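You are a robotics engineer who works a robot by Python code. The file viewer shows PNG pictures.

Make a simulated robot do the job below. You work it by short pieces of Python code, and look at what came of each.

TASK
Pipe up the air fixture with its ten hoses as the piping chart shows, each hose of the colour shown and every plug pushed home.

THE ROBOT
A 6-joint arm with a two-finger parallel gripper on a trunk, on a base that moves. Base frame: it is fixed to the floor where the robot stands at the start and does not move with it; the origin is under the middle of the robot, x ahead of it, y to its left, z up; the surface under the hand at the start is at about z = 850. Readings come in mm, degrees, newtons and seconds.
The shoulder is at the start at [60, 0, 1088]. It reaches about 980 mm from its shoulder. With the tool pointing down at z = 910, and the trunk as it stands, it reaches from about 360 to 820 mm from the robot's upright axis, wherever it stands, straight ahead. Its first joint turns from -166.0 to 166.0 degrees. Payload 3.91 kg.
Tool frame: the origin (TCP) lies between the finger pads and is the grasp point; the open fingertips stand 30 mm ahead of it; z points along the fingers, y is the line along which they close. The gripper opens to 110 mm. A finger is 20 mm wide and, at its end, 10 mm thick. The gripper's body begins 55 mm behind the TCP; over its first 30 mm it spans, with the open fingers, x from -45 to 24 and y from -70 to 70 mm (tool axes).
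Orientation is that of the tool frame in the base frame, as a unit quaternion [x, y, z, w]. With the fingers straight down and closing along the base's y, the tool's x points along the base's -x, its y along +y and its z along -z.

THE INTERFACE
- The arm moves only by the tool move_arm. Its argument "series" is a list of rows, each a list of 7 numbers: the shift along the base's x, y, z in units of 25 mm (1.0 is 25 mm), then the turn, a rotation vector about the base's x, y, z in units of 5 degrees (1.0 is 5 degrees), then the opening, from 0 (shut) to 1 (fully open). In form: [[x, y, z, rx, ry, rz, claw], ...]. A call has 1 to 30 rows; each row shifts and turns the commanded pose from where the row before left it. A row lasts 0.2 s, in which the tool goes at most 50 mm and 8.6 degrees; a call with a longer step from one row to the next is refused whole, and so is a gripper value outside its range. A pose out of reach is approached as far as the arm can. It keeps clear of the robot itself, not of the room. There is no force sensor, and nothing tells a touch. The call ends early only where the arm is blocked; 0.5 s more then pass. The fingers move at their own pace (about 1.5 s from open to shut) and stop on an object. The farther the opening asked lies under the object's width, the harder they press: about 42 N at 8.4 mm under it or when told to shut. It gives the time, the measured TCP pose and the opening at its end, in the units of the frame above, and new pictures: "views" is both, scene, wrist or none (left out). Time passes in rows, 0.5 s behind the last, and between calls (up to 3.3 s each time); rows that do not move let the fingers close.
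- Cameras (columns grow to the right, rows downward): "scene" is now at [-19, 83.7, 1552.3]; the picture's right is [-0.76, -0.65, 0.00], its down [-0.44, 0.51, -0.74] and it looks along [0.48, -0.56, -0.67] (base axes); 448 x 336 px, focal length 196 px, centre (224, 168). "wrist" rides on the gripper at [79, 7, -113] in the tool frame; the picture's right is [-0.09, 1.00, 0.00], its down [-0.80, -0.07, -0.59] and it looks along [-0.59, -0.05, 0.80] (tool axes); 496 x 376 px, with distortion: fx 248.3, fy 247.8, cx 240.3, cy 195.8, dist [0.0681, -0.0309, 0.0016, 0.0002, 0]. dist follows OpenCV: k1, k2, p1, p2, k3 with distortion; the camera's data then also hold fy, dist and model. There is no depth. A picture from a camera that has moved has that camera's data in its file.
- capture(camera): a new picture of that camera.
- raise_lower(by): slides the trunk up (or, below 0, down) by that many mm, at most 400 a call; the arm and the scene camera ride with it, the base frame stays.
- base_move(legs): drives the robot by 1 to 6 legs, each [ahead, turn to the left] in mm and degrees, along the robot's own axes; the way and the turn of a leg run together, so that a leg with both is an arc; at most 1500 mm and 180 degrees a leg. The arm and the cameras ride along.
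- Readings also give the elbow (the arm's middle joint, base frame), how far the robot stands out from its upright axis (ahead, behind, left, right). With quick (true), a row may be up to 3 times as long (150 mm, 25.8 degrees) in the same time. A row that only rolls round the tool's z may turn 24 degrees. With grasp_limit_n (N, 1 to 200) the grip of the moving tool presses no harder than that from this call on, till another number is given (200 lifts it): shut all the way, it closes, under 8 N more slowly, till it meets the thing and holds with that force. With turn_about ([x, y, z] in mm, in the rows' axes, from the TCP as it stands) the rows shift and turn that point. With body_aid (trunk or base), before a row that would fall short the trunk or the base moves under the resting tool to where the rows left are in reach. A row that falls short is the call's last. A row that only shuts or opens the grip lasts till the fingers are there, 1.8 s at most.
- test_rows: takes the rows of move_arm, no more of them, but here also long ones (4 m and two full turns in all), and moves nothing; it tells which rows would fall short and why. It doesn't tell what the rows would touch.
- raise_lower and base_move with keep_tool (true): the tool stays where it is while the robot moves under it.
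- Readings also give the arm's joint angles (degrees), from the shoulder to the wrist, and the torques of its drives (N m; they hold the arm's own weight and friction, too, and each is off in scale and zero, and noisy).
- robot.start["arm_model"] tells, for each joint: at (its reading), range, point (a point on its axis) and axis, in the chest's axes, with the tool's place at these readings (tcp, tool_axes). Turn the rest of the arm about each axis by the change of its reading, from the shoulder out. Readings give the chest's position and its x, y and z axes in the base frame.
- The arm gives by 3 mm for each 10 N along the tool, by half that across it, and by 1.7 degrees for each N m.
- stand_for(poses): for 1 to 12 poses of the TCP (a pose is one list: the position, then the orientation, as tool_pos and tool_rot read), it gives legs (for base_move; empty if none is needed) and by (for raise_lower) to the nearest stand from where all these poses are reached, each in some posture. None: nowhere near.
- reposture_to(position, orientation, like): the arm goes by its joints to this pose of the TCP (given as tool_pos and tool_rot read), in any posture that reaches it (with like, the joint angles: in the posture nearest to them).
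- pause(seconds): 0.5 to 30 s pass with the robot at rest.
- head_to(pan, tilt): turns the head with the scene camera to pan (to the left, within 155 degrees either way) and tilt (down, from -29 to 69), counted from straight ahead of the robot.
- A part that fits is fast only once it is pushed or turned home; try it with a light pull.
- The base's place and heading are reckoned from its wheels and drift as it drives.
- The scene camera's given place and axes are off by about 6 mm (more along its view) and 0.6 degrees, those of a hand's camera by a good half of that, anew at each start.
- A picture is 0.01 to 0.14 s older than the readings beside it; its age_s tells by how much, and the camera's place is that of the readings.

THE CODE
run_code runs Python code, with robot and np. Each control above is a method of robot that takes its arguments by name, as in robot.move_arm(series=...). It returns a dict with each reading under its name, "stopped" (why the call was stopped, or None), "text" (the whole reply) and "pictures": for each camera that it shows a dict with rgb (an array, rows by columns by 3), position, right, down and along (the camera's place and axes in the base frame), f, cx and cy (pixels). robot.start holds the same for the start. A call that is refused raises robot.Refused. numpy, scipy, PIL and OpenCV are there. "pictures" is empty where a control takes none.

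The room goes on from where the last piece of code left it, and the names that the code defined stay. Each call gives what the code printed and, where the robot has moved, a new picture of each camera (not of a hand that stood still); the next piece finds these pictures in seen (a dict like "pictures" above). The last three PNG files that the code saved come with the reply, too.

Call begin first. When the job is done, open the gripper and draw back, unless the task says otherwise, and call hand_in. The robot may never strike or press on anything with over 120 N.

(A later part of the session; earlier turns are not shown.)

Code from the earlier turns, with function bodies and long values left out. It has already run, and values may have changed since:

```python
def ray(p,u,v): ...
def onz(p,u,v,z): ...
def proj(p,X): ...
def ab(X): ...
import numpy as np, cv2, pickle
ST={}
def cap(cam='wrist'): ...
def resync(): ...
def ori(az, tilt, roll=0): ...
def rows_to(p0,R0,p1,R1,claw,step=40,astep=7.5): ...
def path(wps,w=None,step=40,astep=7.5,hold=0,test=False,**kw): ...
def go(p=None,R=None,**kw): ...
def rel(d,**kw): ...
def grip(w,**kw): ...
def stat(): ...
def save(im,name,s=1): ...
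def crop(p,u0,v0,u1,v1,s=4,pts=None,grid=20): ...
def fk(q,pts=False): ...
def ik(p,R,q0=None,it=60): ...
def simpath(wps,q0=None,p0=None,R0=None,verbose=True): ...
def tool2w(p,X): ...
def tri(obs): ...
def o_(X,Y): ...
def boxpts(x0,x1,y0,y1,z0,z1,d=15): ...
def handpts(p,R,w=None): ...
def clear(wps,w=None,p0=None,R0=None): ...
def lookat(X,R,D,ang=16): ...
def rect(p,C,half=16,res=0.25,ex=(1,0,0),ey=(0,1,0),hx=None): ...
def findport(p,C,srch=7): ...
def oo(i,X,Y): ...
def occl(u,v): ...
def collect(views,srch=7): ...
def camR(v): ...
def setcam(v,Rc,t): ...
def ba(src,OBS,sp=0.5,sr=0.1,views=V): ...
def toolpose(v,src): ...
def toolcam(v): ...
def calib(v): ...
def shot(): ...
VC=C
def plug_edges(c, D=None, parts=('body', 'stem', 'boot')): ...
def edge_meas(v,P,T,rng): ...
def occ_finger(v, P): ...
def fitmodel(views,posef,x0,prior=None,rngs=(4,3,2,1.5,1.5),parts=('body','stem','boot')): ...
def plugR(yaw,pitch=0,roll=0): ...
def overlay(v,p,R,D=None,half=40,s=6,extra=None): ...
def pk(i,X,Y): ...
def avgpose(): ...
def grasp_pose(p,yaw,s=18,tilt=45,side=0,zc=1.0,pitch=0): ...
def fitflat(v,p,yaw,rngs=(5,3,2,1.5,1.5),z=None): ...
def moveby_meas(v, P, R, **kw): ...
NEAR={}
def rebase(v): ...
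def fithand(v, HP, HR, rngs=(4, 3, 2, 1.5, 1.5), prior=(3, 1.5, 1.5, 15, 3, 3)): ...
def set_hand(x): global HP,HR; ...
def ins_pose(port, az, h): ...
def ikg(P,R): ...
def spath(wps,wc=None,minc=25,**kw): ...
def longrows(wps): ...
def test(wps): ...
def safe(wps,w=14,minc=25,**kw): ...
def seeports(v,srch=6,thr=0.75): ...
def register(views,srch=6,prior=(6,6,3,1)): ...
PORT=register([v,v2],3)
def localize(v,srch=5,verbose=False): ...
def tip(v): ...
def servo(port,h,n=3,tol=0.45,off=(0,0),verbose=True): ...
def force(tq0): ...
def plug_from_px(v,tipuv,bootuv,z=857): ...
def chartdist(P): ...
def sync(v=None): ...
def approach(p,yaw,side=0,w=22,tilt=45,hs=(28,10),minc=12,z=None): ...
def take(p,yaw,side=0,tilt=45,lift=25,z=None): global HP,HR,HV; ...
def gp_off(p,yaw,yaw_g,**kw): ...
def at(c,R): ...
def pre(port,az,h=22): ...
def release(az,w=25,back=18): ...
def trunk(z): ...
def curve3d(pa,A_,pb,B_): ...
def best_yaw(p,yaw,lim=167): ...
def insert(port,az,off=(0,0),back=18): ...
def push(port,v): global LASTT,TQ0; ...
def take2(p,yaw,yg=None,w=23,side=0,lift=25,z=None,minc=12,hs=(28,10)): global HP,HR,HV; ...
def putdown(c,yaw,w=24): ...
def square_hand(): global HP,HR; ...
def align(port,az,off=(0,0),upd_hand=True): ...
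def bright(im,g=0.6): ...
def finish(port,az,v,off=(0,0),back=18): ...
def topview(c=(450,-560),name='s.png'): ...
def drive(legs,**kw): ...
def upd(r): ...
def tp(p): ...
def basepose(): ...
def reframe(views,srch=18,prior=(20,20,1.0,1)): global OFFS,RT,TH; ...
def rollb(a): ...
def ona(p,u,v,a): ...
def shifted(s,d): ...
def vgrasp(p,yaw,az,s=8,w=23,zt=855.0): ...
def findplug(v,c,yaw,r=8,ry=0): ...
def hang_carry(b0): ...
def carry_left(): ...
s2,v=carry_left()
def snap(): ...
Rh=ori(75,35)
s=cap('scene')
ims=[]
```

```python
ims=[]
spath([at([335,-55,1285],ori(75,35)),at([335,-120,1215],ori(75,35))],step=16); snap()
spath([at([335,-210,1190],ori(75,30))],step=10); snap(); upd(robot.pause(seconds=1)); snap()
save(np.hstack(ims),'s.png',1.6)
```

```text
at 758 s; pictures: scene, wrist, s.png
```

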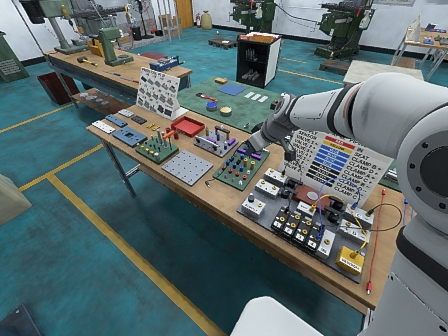

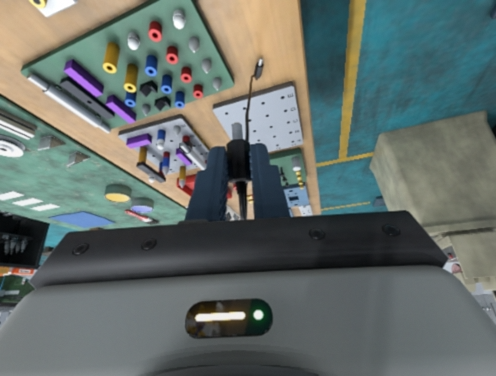

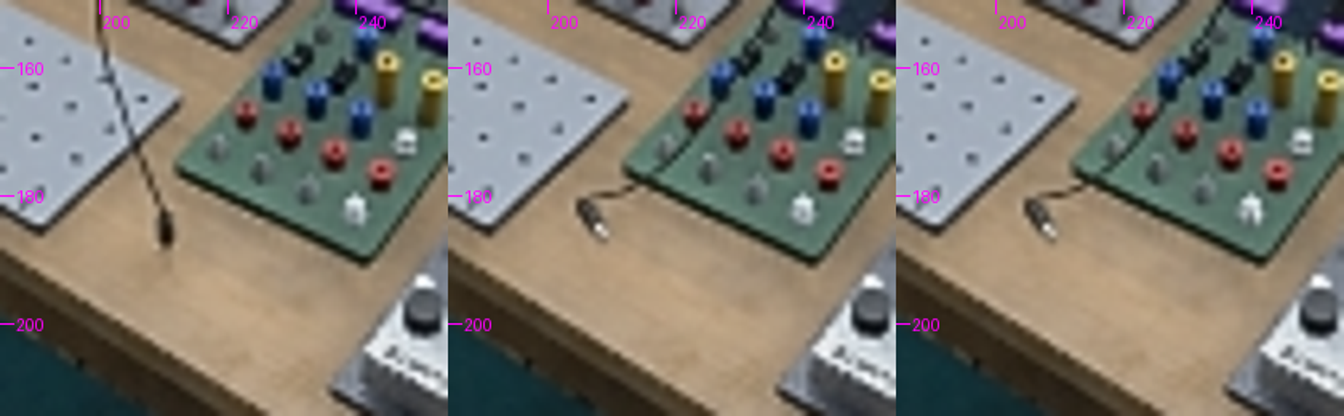

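```python
ims=[]
for c,R in(([335,-290,1130],ori(35,25)),([340,-360,1080],ori(-10,25)),([360,-440,1040],ori(-25,30))):
    spath([at(c,R)],step=9,astep=5); snap()
trunk(1080)
wps=[pre('3-',-25,50)]; simpath(wps); spath(wps,step=9,astep=5,hold=2); v=sync(); save(np.hstack(ims),'s.png',1.3)
```

```text
wp [ 373.9 -473.  1006.7] q [-35.9  18.2   0.  130.5 -83.8  38.7 133.6] margin 16 err 0.1 jump 15
at 770 s; pictures: scene, wrist, s.png
```

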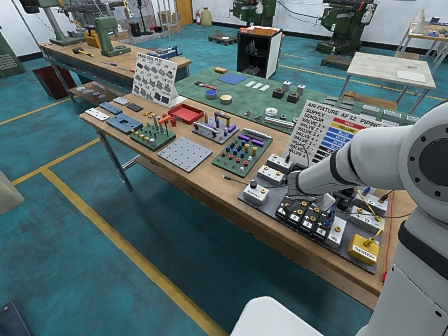

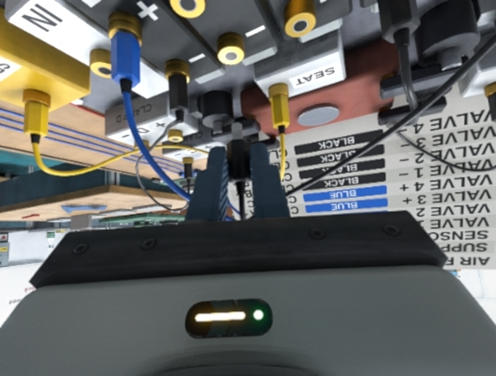

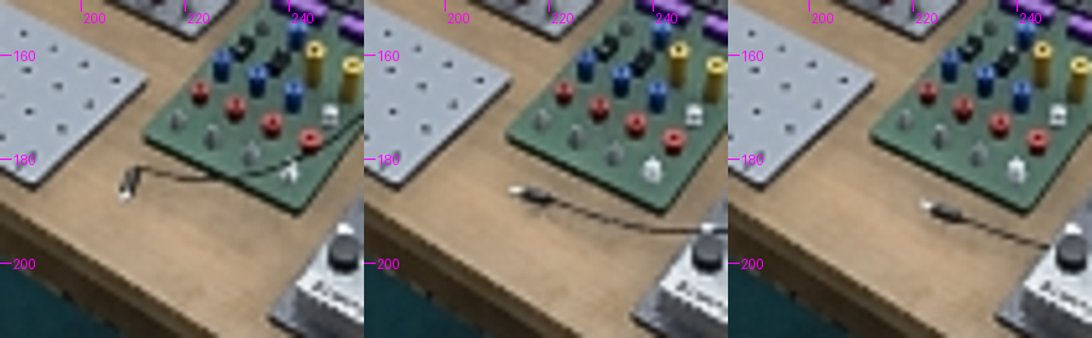

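```python
ok=insert('3-',-25,back=18); print(ok)
if ok:
    spath([(ST['cpos']+[-25,12,22],None,12),([300,-430,1060],ori(-25,20)),([320,-250,1130],ori(-50,0))],hold=1)
    spath([([340,-130,1030],ori(-85,-40))],w=24,hold=2); v=sync(); stat(); save(crop(v,120,20,360,220,4),'s.png')
```

```text
hand [ 0.2  0.1 -0.  -0.7 -0.1  0.6] 43 0.32
  aligned [ 1.2 -0.3  2.7] ['2-', '2+', '3+']
  push [(0.4, -1), (-1.3, -1), (-2.5, 1), (-4.8, 3), (-6.7, 6), (-7.4, 9), (-11.4, 10), (-12.3, 11), (-12.4, 17), (-12.4, 23)] xy [ 0.9 -0.3]
  pull [  0.7  -0.2 -12.3] [-0.  -2.9 -7. ]
True
pos [ 339.7 -130.5 1030.4] err [-0.5  0.3  0.3] [-0.   0.1 -0. ] w 24.4 q [-41.6  33.9   0.   95.1  55.6  38.9  85.4] t 787.8
at 788 s; pictures: scene, wrist, w.png, s.png
```

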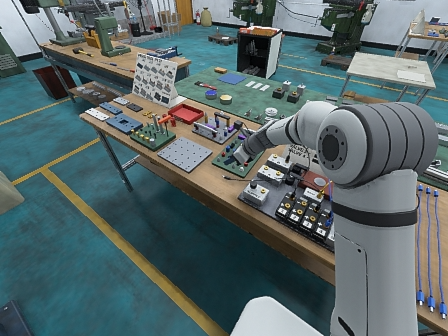

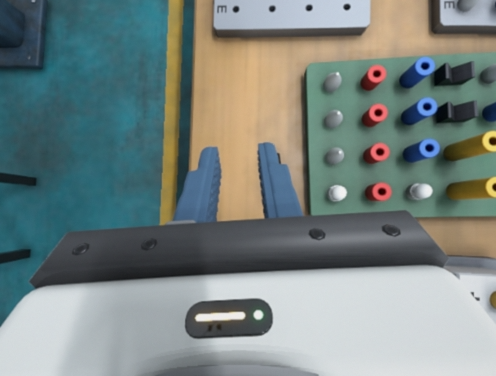

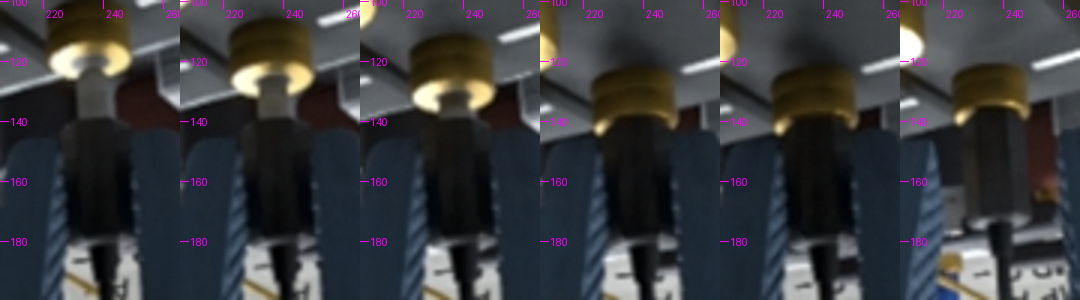

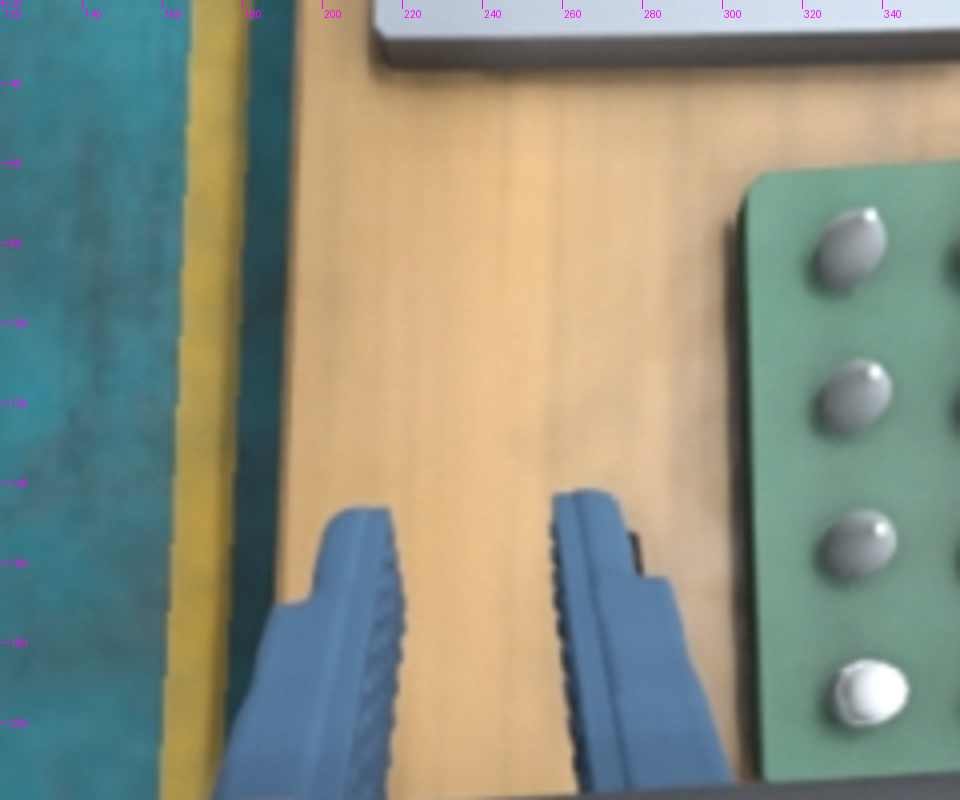

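```python
spath([([365,-110,975],ori(-85,-30))],hold=2); v=sync()
p,yaw,info=findplug(v,(370,-78),95,r=12,ry=15); print(p,yaw,info); save(overlay(v,p,plugR(yaw),half=70,s=4),'w.png')
```

```text
[371.3 -75.6 857. ] 100.5495187984175 {'n': 47, 'med': 0.22, 'sd': array([0.1, 0.1, 0.4])}
at 789 s; pictures: scene, wrist, w.png
```

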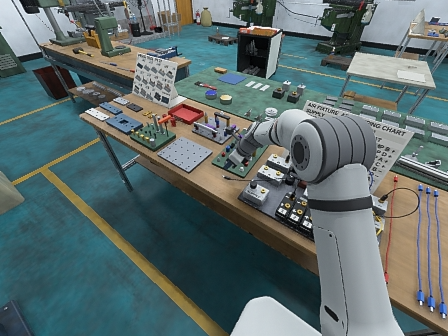

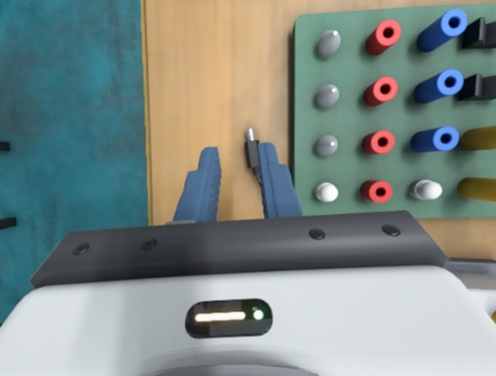

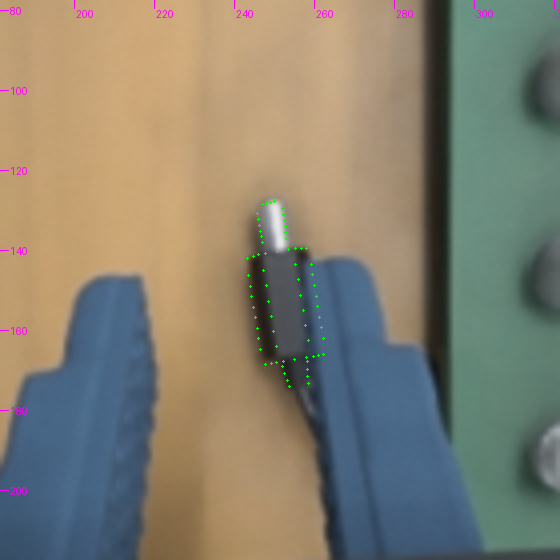

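```python
def shift_plug(p,yaw,p2,yaw2,flip=True,s=12,w=23):
    k=-180 if flip else 0
    vgrasp(p,yaw,yaw+k,s=s,w=w,zt=853.0)
    c=np.r_[p2[:2],0]-plugR(yaw2)[:,0]*s; z0=ST['cpos'][2]
    spath([(ST['cpos']+[0,0,8],None,5),(np.r_[c[:2],z0+8],ori(yaw2+k,0),7),(np.r_[c[:2],z0],None,4)],astep=4,hold=1); grip(26); rel([0,0,25],step=10,hold=1); v=sync()
    p,yaw,info=findplug(v,p2,yaw2,r=5,ry=10); print('  shifted',p,round(yaw,1),info['n'],info['med']); save(overlay(v,p,plugR(yaw),half=60,s=4),'s.png'); return p,yaw
p,yaw=shift_plug(p,yaw,np.array([336,-40,857.]),92)
P_,R_=grasp_pose(p,yaw); spath([(ST['cpos']+[0,0,50],None),(P_+[0,0,70],R_)],w=24,hold=2); v=sync()
p,yaw,info=findplug(v,p,yaw,r=4,ry=5); print(p,yaw,info); save(overlay(v,p,plugR(yaw),half=60,s=4),'w.png')
```

```text
refit [ 0.6 -0.9  0. ] 0.1 59 0.23
  at [-0.2  1.  -0.7] [-0.1 -0.4 -0.1  0.6 -0.  -0.2  0. ]
  w 14.7
  shifted [340.2 -44.4 857. ] 97.6 22 0.28
[340.1 -47.9 857. ] 90.728801328502 {'n': 18, 'med': 0.35, 'sd': array([0.6, 0.3, 1.4])}
at 801 s; pictures: scene, wrist, s.png, w.png
```

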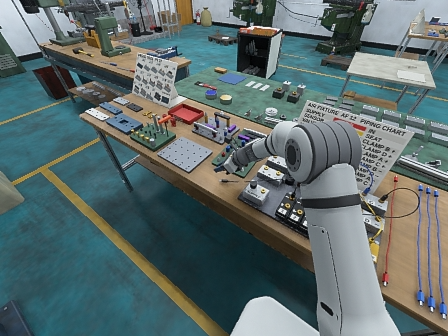

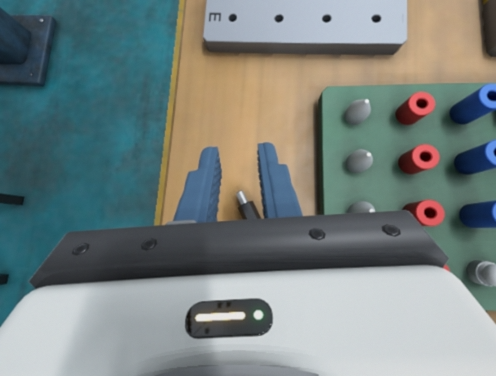

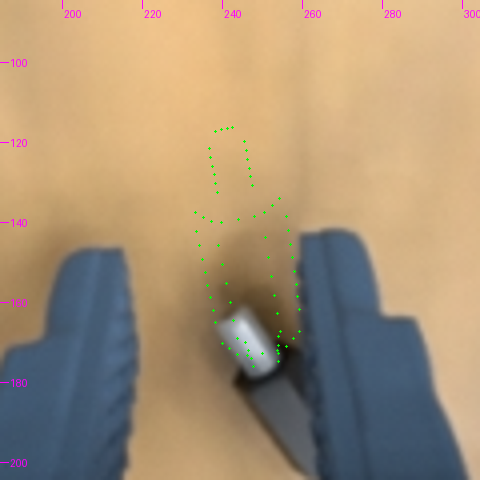

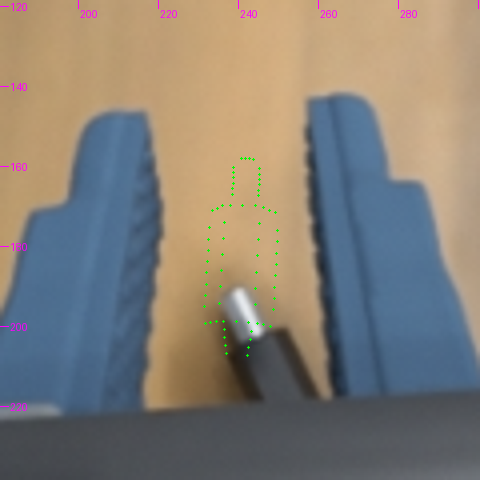

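```python
spath([(ST['cpos']+[0,0,80],None),([370,-290,1130],ori(-90,-25))],w=100,wc=100,hold=2); v=sync()
spath([([420,-260,1130],ori(0,-12))],hold=2); v2=sync()
save(bright(crop(v2,20,0,480,230,3,grid=50),.8),'w.png')
```

```text
at 806 s; pictures: scene, wrist, w.png
```

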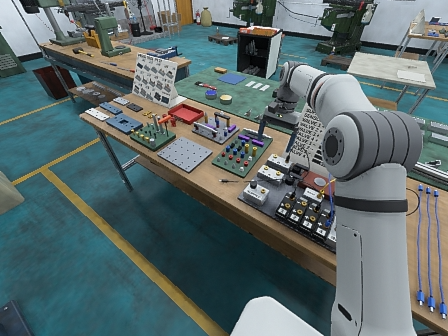

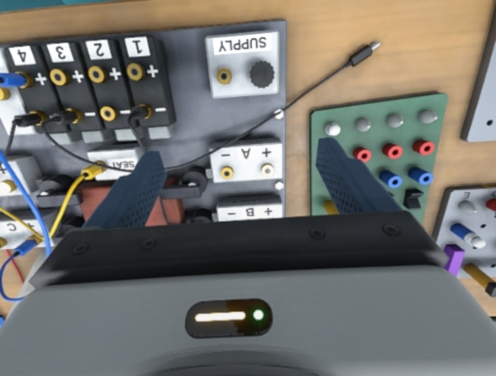

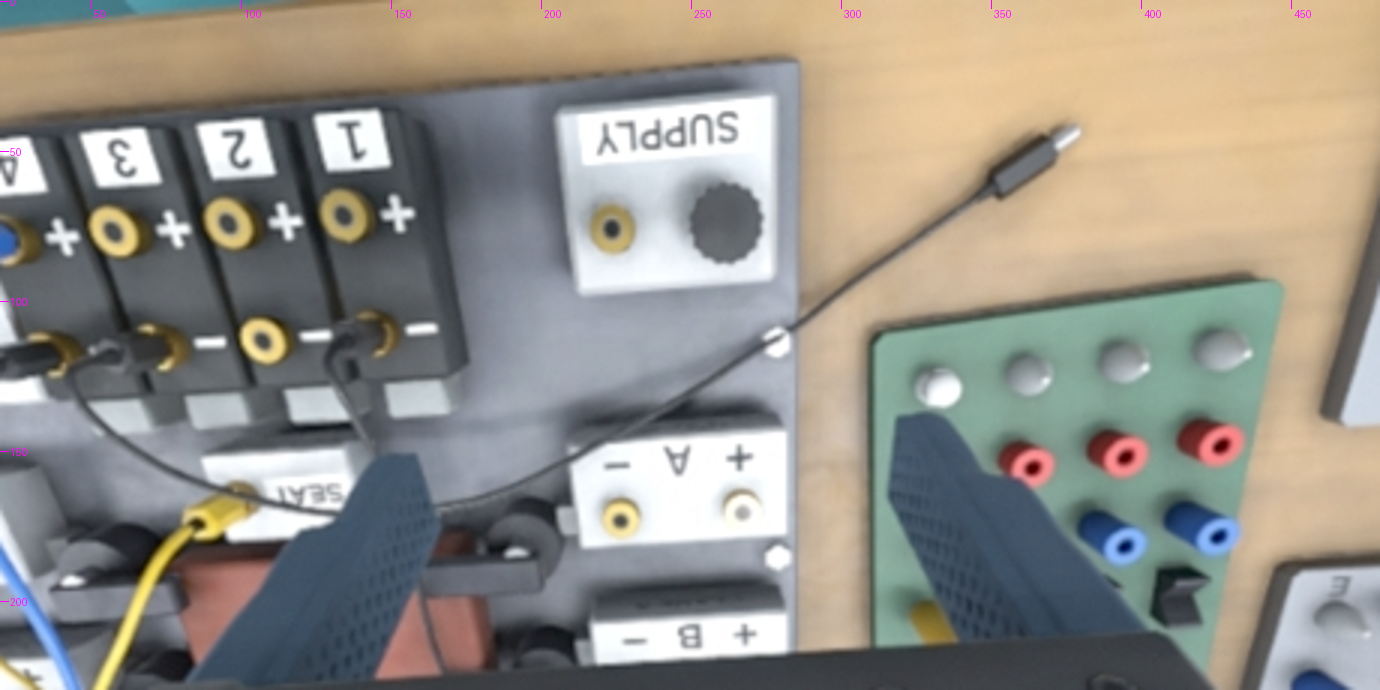

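```python
p,yaw,L=plug_from_px(v2,(20+1080/3-.5,130/3-.5),(20+980/3-.5,192/3-.5)); p,yaw,info=fitflat(v2,p,yaw,(3,2,1.5)); print(p,yaw,L,info)
kn=onz(v2,20+729/3-.5,224/3-.5,925); wp=onz(v2,20+941/3-.5,389/3-.5,885); print(kn,wp)
ims=[]
for X in(kn,wp):
    for vv in(v2,v,VC[1+1]):
        c=proj(vv,X)[0].astype(int); 
        if vv is VC[2]: pass
        ims.append(crop(vv,c[0]-25,c[1]-25,c[0]+25,c[1]+25,5,[proj(vv,onz(v2,*proj(v2,X)[0],z))[0] for z in(X[2]-10,X[2],X[2]+10)],10))
save(np.vstack([np.hstack(ims[:3]),np.hstack(ims[3:])]),'w.png',1.3)
```

```text
[344.9 -78.7 857. ] 119.4930864505726 46.27627958414037 {'n': 59, 'med': 0.19, 'sd': array([0.1, 0.1, 0.4])}
[ 363.  -228.8  925. ] [ 442.7 -127.1  885. ]
at 806 s; pictures: w.png
```

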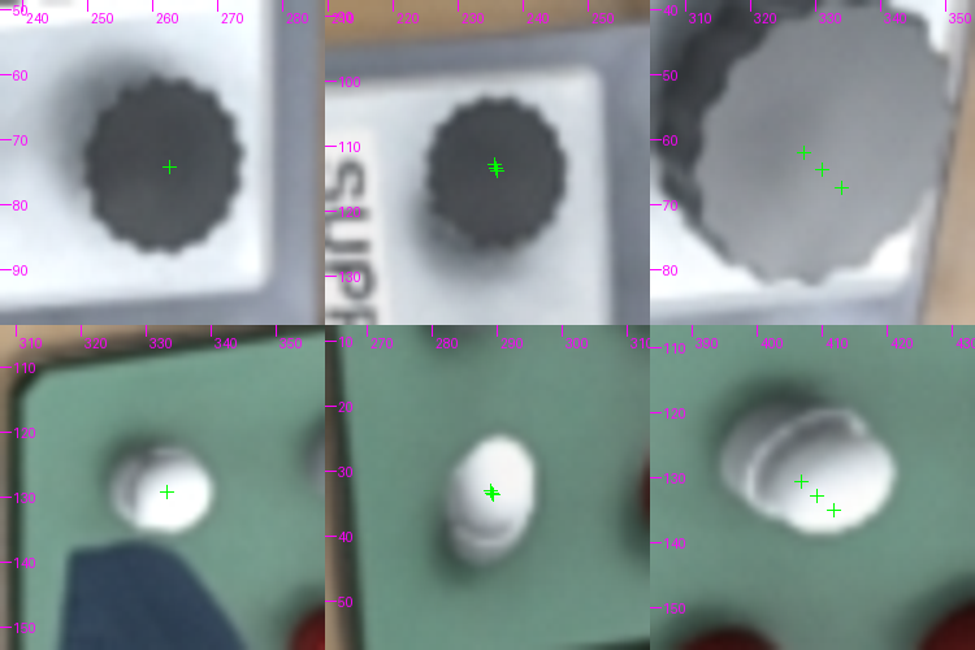

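```python
TILT=45
_gp=grasp_pose
def grasp_pose(p,yaw,s=18.5,tilt=None,side=0,zc=1.0,pitch=0): return _gp(p,yaw,s,TILT if tilt is None else tilt,side,zc,pitch)
TILT=38
P_,R_=grasp_pose(p,yaw); wps=[([380,-150,1080],ori(-50,-25)),(P_+[0,0,60],R_)]
spath(wps,w=23,wc=100,hold=2); v=sync(); p,yaw,info=findplug(v,p,yaw,r=4,ry=5); print(p,yaw,info)
take2(p,yaw,w=23); TILT=45
```

```text
[345.2 -77.9 857. ] 119.82316857893754 {'n': 69, 'med': 0.25, 'sd': array([0.1, 0.1, 0.3])}
  h 28 d [-0.8 -0.7  0. ] 0.2 67 0.17
  h 10 d [0.1 0.5 0. ] -0.2 70 0.18
  touch [(2.1, -0.4), (1.7, -0.3), (0.2, -0.1), (0.2, 2.5), (-0.3, 4.4)] closed 0.1 4.6 HP [ 8.3  0.  35.8] 61 0.18
  w 14.6 inhand [ 0.3  0.5 -0.   1.7  0.   0.5] 48 0.14
  w 14.6 lifted [-0.   0.4 -0.1 -0.1 -0.   0.4] 50 0.21 HP [ 8.5 -0.1 35.9]
at 817 s; pictures: scene, wrist, w.png
```

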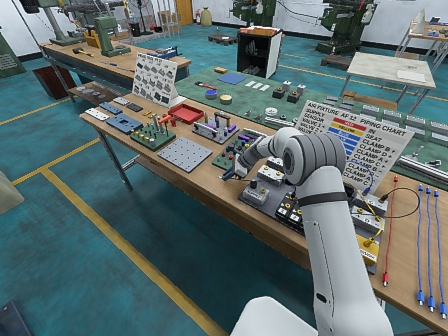

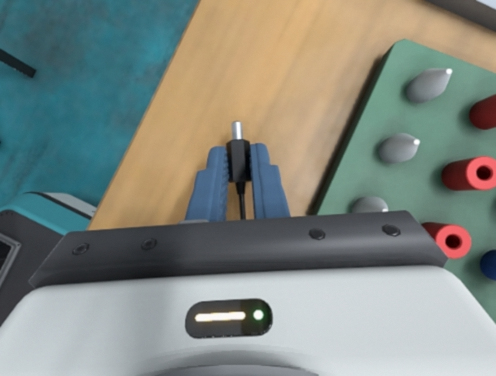

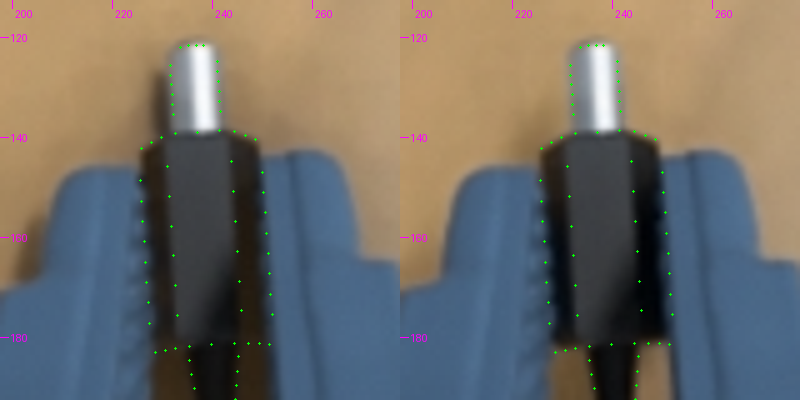

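```python
wps=[at([360,-105,980],ori(-58,-30)),at([400,-250,1150],ori(-50,0)),at([500,-400,1170],ori(-45,30)),at([545,-360,1080],ori(-45,48)),at([515,-305,1015],ori(-45,52)),pre('A-',-45,50)]
simpath(wps); print(clear(wps,14))
spath(wps,step=18,astep=5,hold=2); v=sync(); sc=cap('scene'); save(bright(crop(v,100,20,380,230,3,proj(v,PORT['A-'])),.75),'w.png')
```

```text
wp [ 373.5 -126.5 1006.9] q [-40.4  45.8   0.   73.2  34.4  61.   81.3] margin 54 err 0.0 jump 4
  wp [ 405.6 -256.5 1185.9] q [-38.7  31.    0.   66.6  -0.   82.4  88.6] margin 33 err 0.0 jump 5
  wp [ 492.6 -392.5 1205.4] q [-32.9  26.9   0.   74.4 -30.6  74.1  85.3] margin 33 err 0.0 jump 5
  wp [ 530.2 -345.1 1110.4] q [-39.1  39.3   0.   74.9 -52.   69.8 104.9] margin 33 err 0.0 jump 5
  wp [ 498.8 -288.6 1043.9] q [-45.5  46.    0.   75.3 -56.1  71.7 115.8] margin 33 err 0.0 jump 5
  wp [ 472.5 -269.5 1004.5] q [-48.3  48.3   0.   77.6 -56.1  71.  121.1] margin 33 err 0.0 jump 5
[(231, 872), (274, 976), (260, 1156), (182, 1083), (182, 1018), (185, 978)]
at 828 s; pictures: scene, wrist, w.png
```

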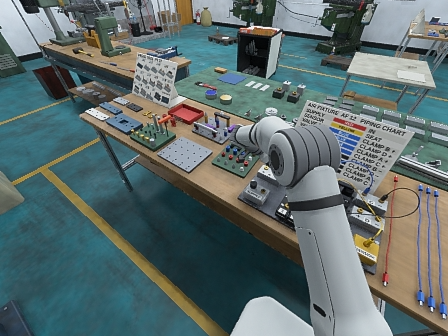

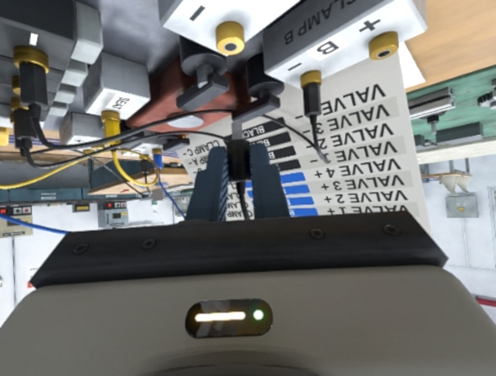

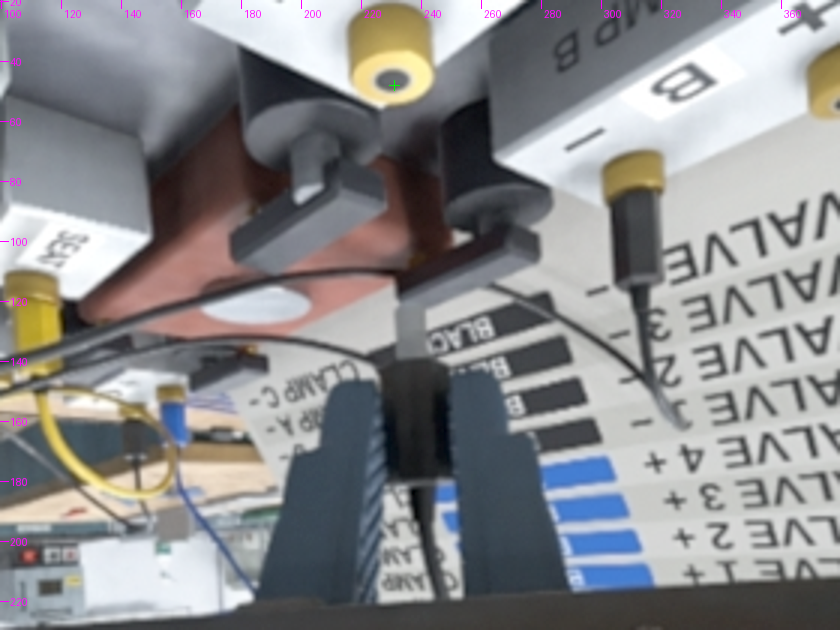

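```python
ok=insert('A-',-45,back=18); print(ok)
if ok:
    spath([(ST['cpos']+[-25,25,40],None,15),(ST['cpos']+[-90,40,170],ori(-35,20)),([400,-400,1240],ori(0,-10))],hold=1)
    upd(robot.head_to(pan=-10,tilt=50))
    spath([([470,-560,1200],ori(0,-12))],hold=2,w=100,wc=100); v1=sync()
    spath([([440,-740,1150],ori(45,0)),([470,-740,1040],ori(80,25))],hold=2); v2=sync()
    save(np.vstack([bright(crop(v,20,0,480,225,3,grid=50),.8) for v in(v1,v2)]),'s.png')
```

```text
hand [-0.1  0.1 -0.  -2.  -0.   0.2] 38 0.24
  aligned [-0.5  0.1  2.2] ['A+', 'B+']
  push [(0.4, 1), (-1.3, 2), (-2.6, 3), (-4.5, 4), (-5.8, 6), (-7.0, 9), (-8.0, 13), (-12.3, 13), (-12.3, 16), (-12.4, 22)] xy [ 0.9 -0.8]
  pull [ -0.1  -0.1 -12. ] [ 2.3  1.9 -2.4]
True
at 850 s; pictures: scene, wrist, w.png, s.png
```

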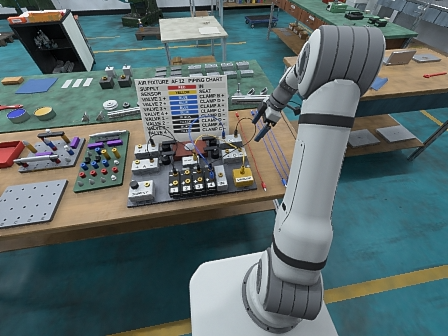

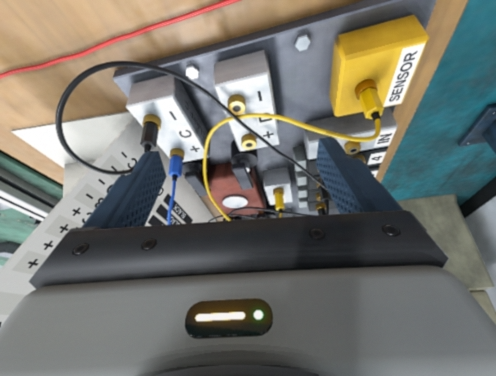

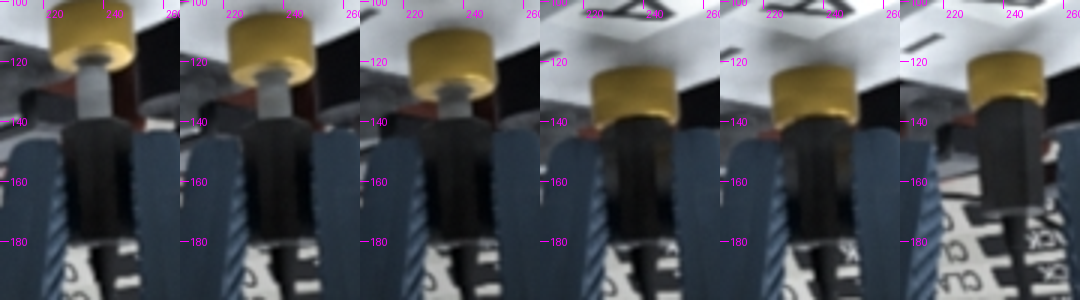

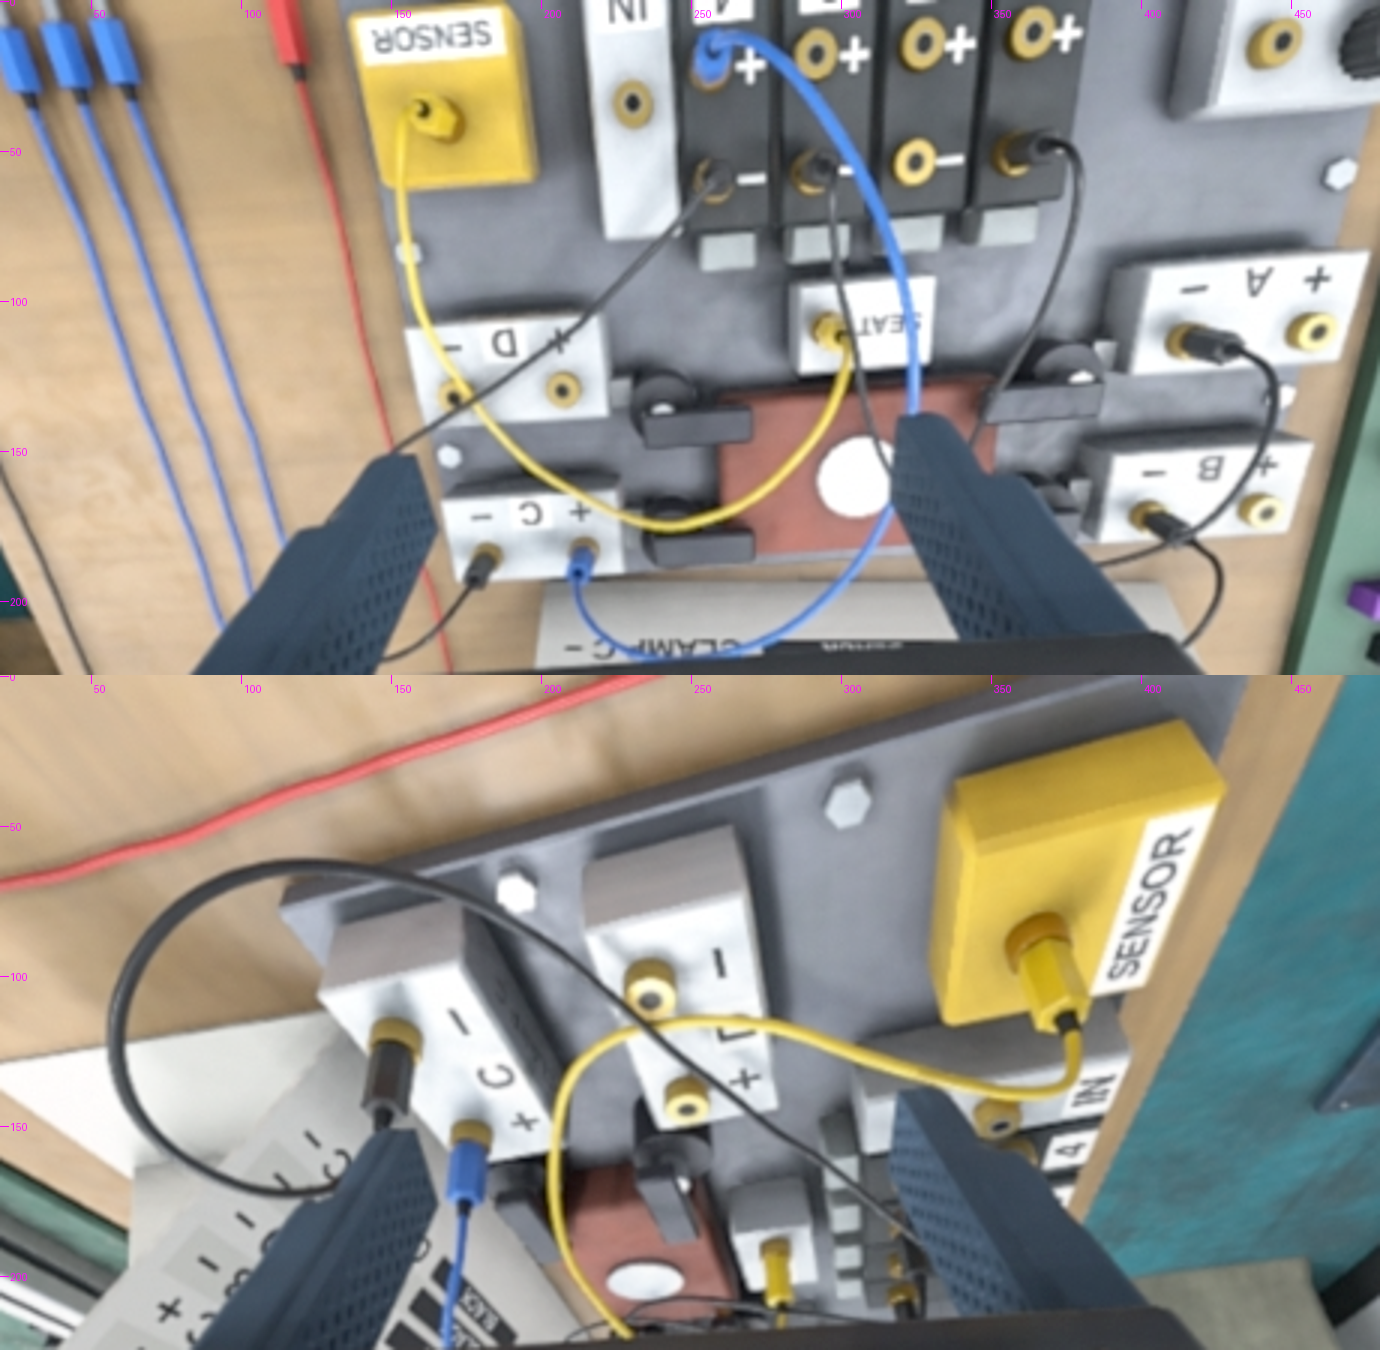

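```python
def a1(X,Y): return (20+X/3-.5,Y/3-.5)
def a2(X,Y): return (20+X/3-.5,(Y-675)/3-.5)
print(tri([(v1,*a1(468,402)),(v2,*a2(643,1030))]))
Y1=[a1(*x) for x in[(420,110),(400,190),(420,320),(468,402),(540,478),(660,526),(780,480)]]
Y2=[a2(*x) for x in[(1072,1030),(1040,1092),(930,1075),(800,1030),(700,1020),(643,1030),(580,1070),(553,1160),(570,1270),(630,1335)]]
print(curve3d(v1,Y1,v2,Y2))
K1=[a1(*x) for x in[(705,190),(620,280),(545,348),(468,402),(400,448)]]
K2=[a2(*x) for x in[(905,1232),(800,1150),(720,1090),(643,1030),(560,960),(480,905)]]
print(curve3d(v1,K1,v2,K2))
```

```text
(array([ 488.9, -669.5,  916.1]), [1.2, 1.7])
[[ 358.7 -657.   946.9]
 [ 388.8 -667.   965.3]
 [ 442.4 -678.7  938.6]
 [ 487.2 -669.3  916.2]
 [ 531.9 -636.4  917.1]
 [ 557.1 -569.5  941.5]
 [ 591.3 -480.1  760.5]]
[[ 399.6 -536.   940.3]
 [ 431.9 -579.4  930.3]
 [ 461.7 -622.4  921.2]
 [ 486.1 -667.9  921.3]
 [ 508.7 -710.7  919.4]]
at 850 s; pictures: none, as the robot has not moved
```

```python
spath([lookat(PORT['D-']+[0,10,0],ori(80,35),185,18)],hold=2,w=70,wc=100); v1=sync(); print(ST['pos'])
spath([([480,-700,1040],ori(60,10)),lookat(PORT['D-']+[0,10,0],ori(60,-15),200,18)],hold=2); v2=sync(); print(ST['pos'])
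ims=[]
for v in(v1,v2):
    c=proj(v,PORT['D-']+[0,20,0])[0].astype(int); ims.append(bright(crop(v,c[0]-80,max(0,c[1]-70),c[0]+80,max(0,c[1]-70)+140,5),.8))
save(np.hstack(ims),'w.png')
```

```text
[ 490.2 -686.   976.8]
[ 510.1 -637.3  981.8]
at 854 s; pictures: scene, wrist, w.png
```

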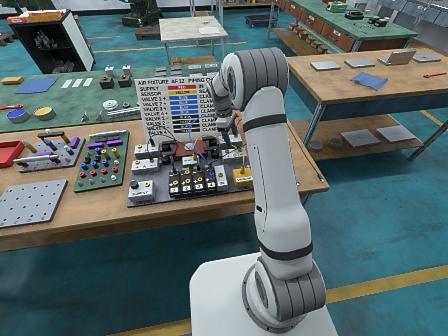

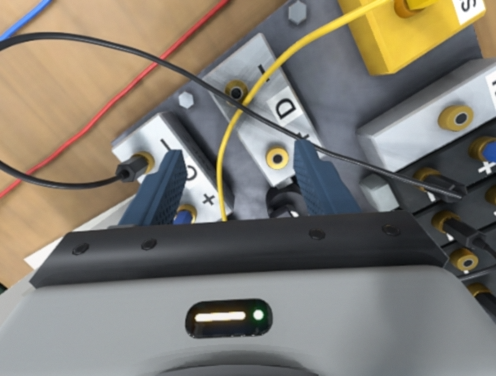

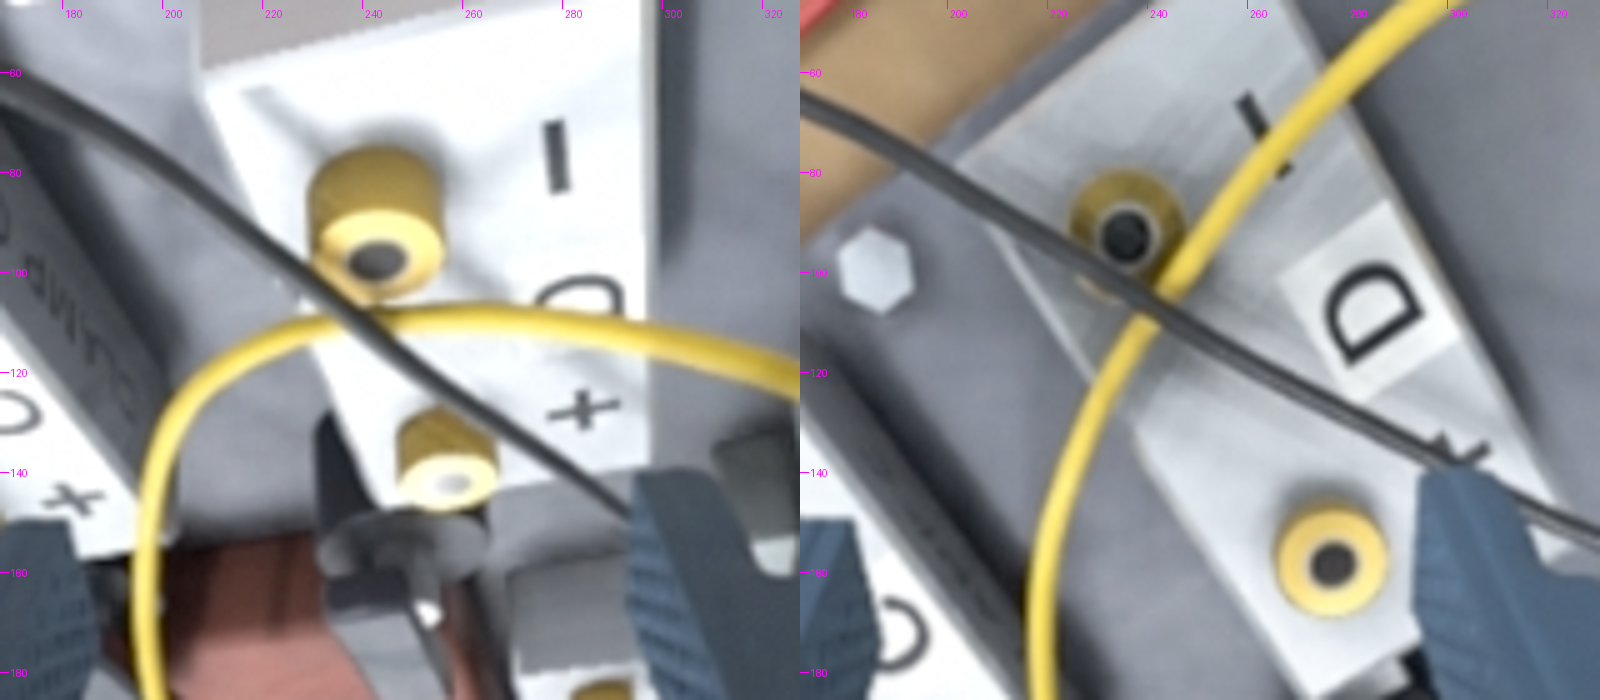

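```python
R0=ori(0,0)
spath([([480,-680,1050],ori(30,0)),([460,-702,1000],R0)],w=0,wc=70,hold=4)
spath([([460,-702,939],R0,10)],hold=1); v0=shot()
spath([([460,-660,939],R0,6)],hold=2); v1=shot()
spath([([460,-690,939],R0,6),([455,-700,1000],R0,12)],hold=1)
spath([lookat(PORT['D-']+[0,10,0],ori(0,-15),215,18)],w=70,hold=4); v2=sync()
ims=[]
for v in(v0,v1,v2):
    c=proj(v,PORT['D-']+[0,20,0])[0].astype(int); ims.append(bright(crop(v,c[0]-70,max(0,c[1]-70),c[0]+70,max(0,c[1]-70)+130,4),.8))
save(np.hstack(ims),'w.png')
```

```text
at 864 s; pictures: scene, wrist, w.png
```

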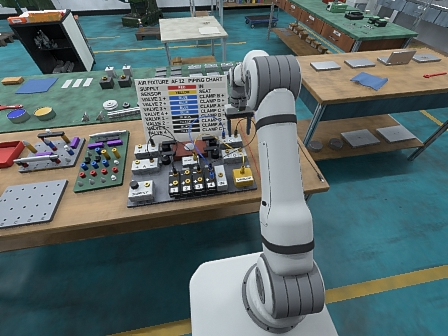

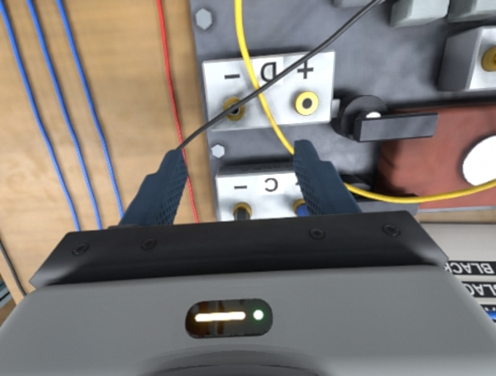

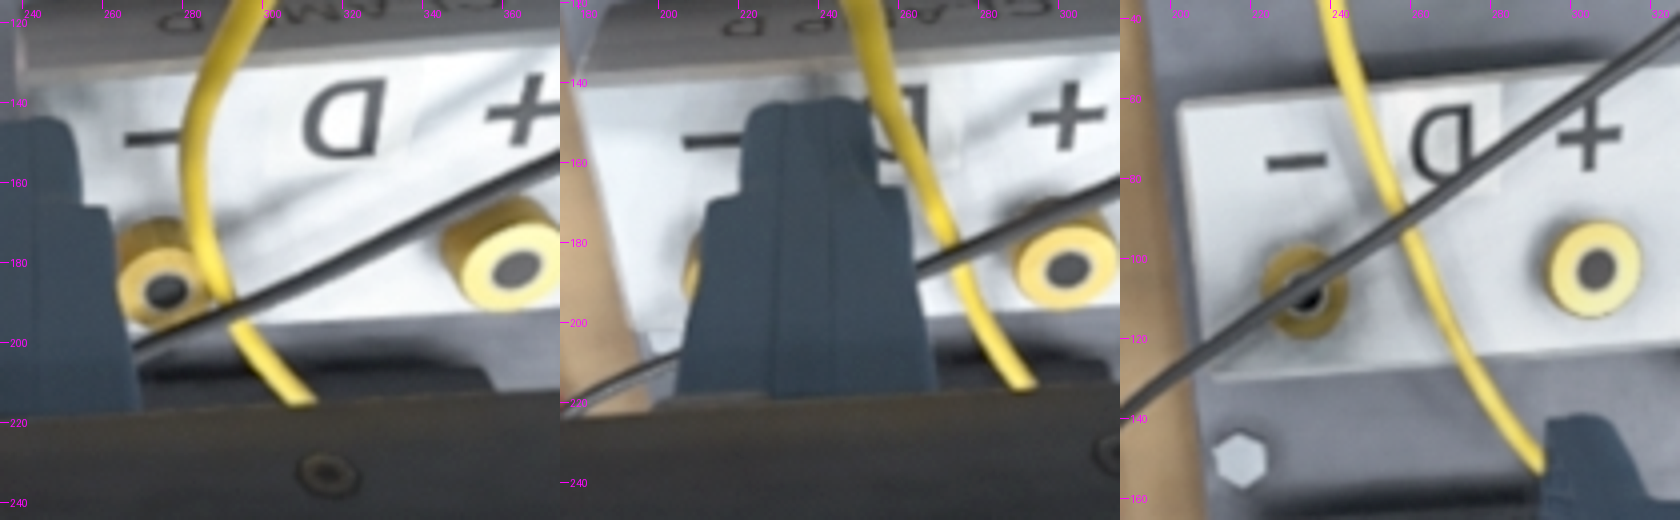

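```python
spath([([540,-718,1010],R0)],w=0,wc=70,hold=6)
spath([([540,-718,932],R0,10)],hold=1,minc=10); v0=shot()
spath([([488,-718,932],R0,6)],hold=2); v1=shot()
spath([([505,-722,932],R0,5),([515,-725,1000],R0,12)],hold=1)
spath([lookat(PORT['D-']+[0,10,0],ori(0,-15),215,18)],w=70,hold=4); v2=sync()
ims=[]
for v in(v0,v1,v2):
    c=proj(v,PORT['D-']+[0,10,0])[0].astype(int); ims.append(bright(crop(v,c[0]-70,max(0,c[1]-70),c[0]+70,max(0,c[1]-70)+130,4),.8))
save(np.hstack(ims),'w.png')
```

```text
at 874 s; pictures: scene, wrist, w.png
```

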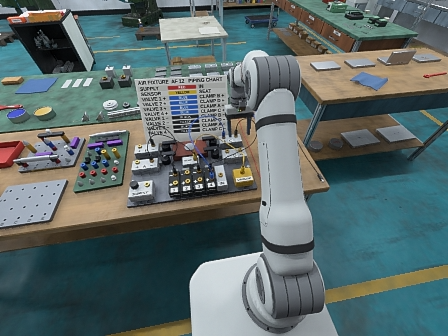

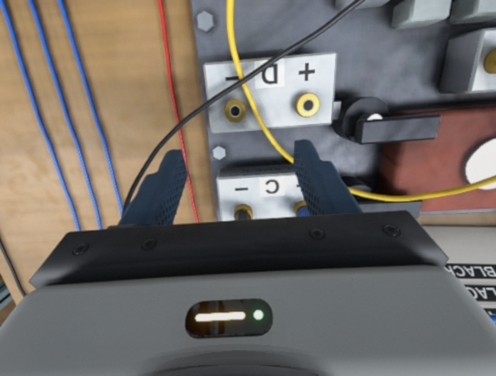

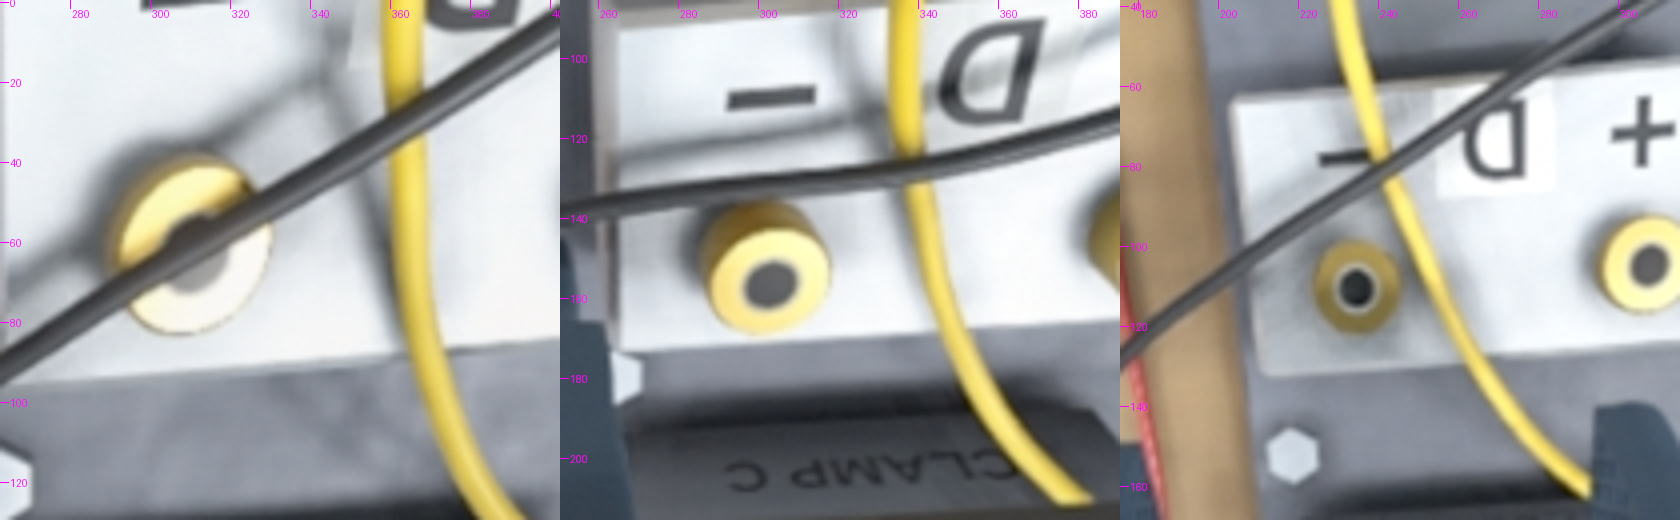

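```python
p,yaw=NEAR['k3']; P_,R_=grasp_pose(p,yaw)
spath([([500,-720,1080],ori(0,-15)),([380,-960,1020],ori(0,-35))],w=24,wc=70); trunk(1000)
spath([(P_+[0,0,50],R_)],hold=2); v=sync(); p,yaw,info=findplug(v,p,yaw,r=4); print(p,yaw,info)
take2(p,yaw,w=24)
trunk(1040)
spath([at([325,-985,980],ori(0,-25)),at([335,-950,1100],ori(0,0)),at([340,-900,1200],ori(0,15))],step=18,astep=6,hold=1); s1=cap('scene')
spath([at([420,-760,1070],ori(0,25))],step=15); trunk(865)
spath([at([470,-690,1020],ori(0,40)),pre('D-',0,55)],step=15,astep=6,hold=2); v=sync(); s2=cap('scene')
save(np.hstack([crop(s1,210,70,350,190,5),crop(s2,210,40,350,160,5)]),'s.png')
```

```text
[ 296.3 -996.6  857. ] 181.49005456190068 {'n': 69, 'med': 0.21, 'sd': array([0.1, 0.1, 0.3])}
  h 28 d [0.1 0.1 0. ] -0.1 61 0.28
  h 10 d [-0.6 -0.1  0. ] 0.3 69 0.18
  touch [(2.1, -0.1), (1.0, -0.0), (-0.1, 3.6)] closed -0.1 4.2 HP [ 8.6  0.  39. ] 68 0.21
  w 14.5 inhand [ 0.5  0.1  0.   0.2 -0.1 -0. ] 50 0.17
  w 14.5 lifted [-0.1  0.1  0.   0.4 -0.1  0.2] 50 0.36 HP [ 8.9 -0.1 39.4]
at 903 s; pictures: scene, wrist, w.png, s.png
```

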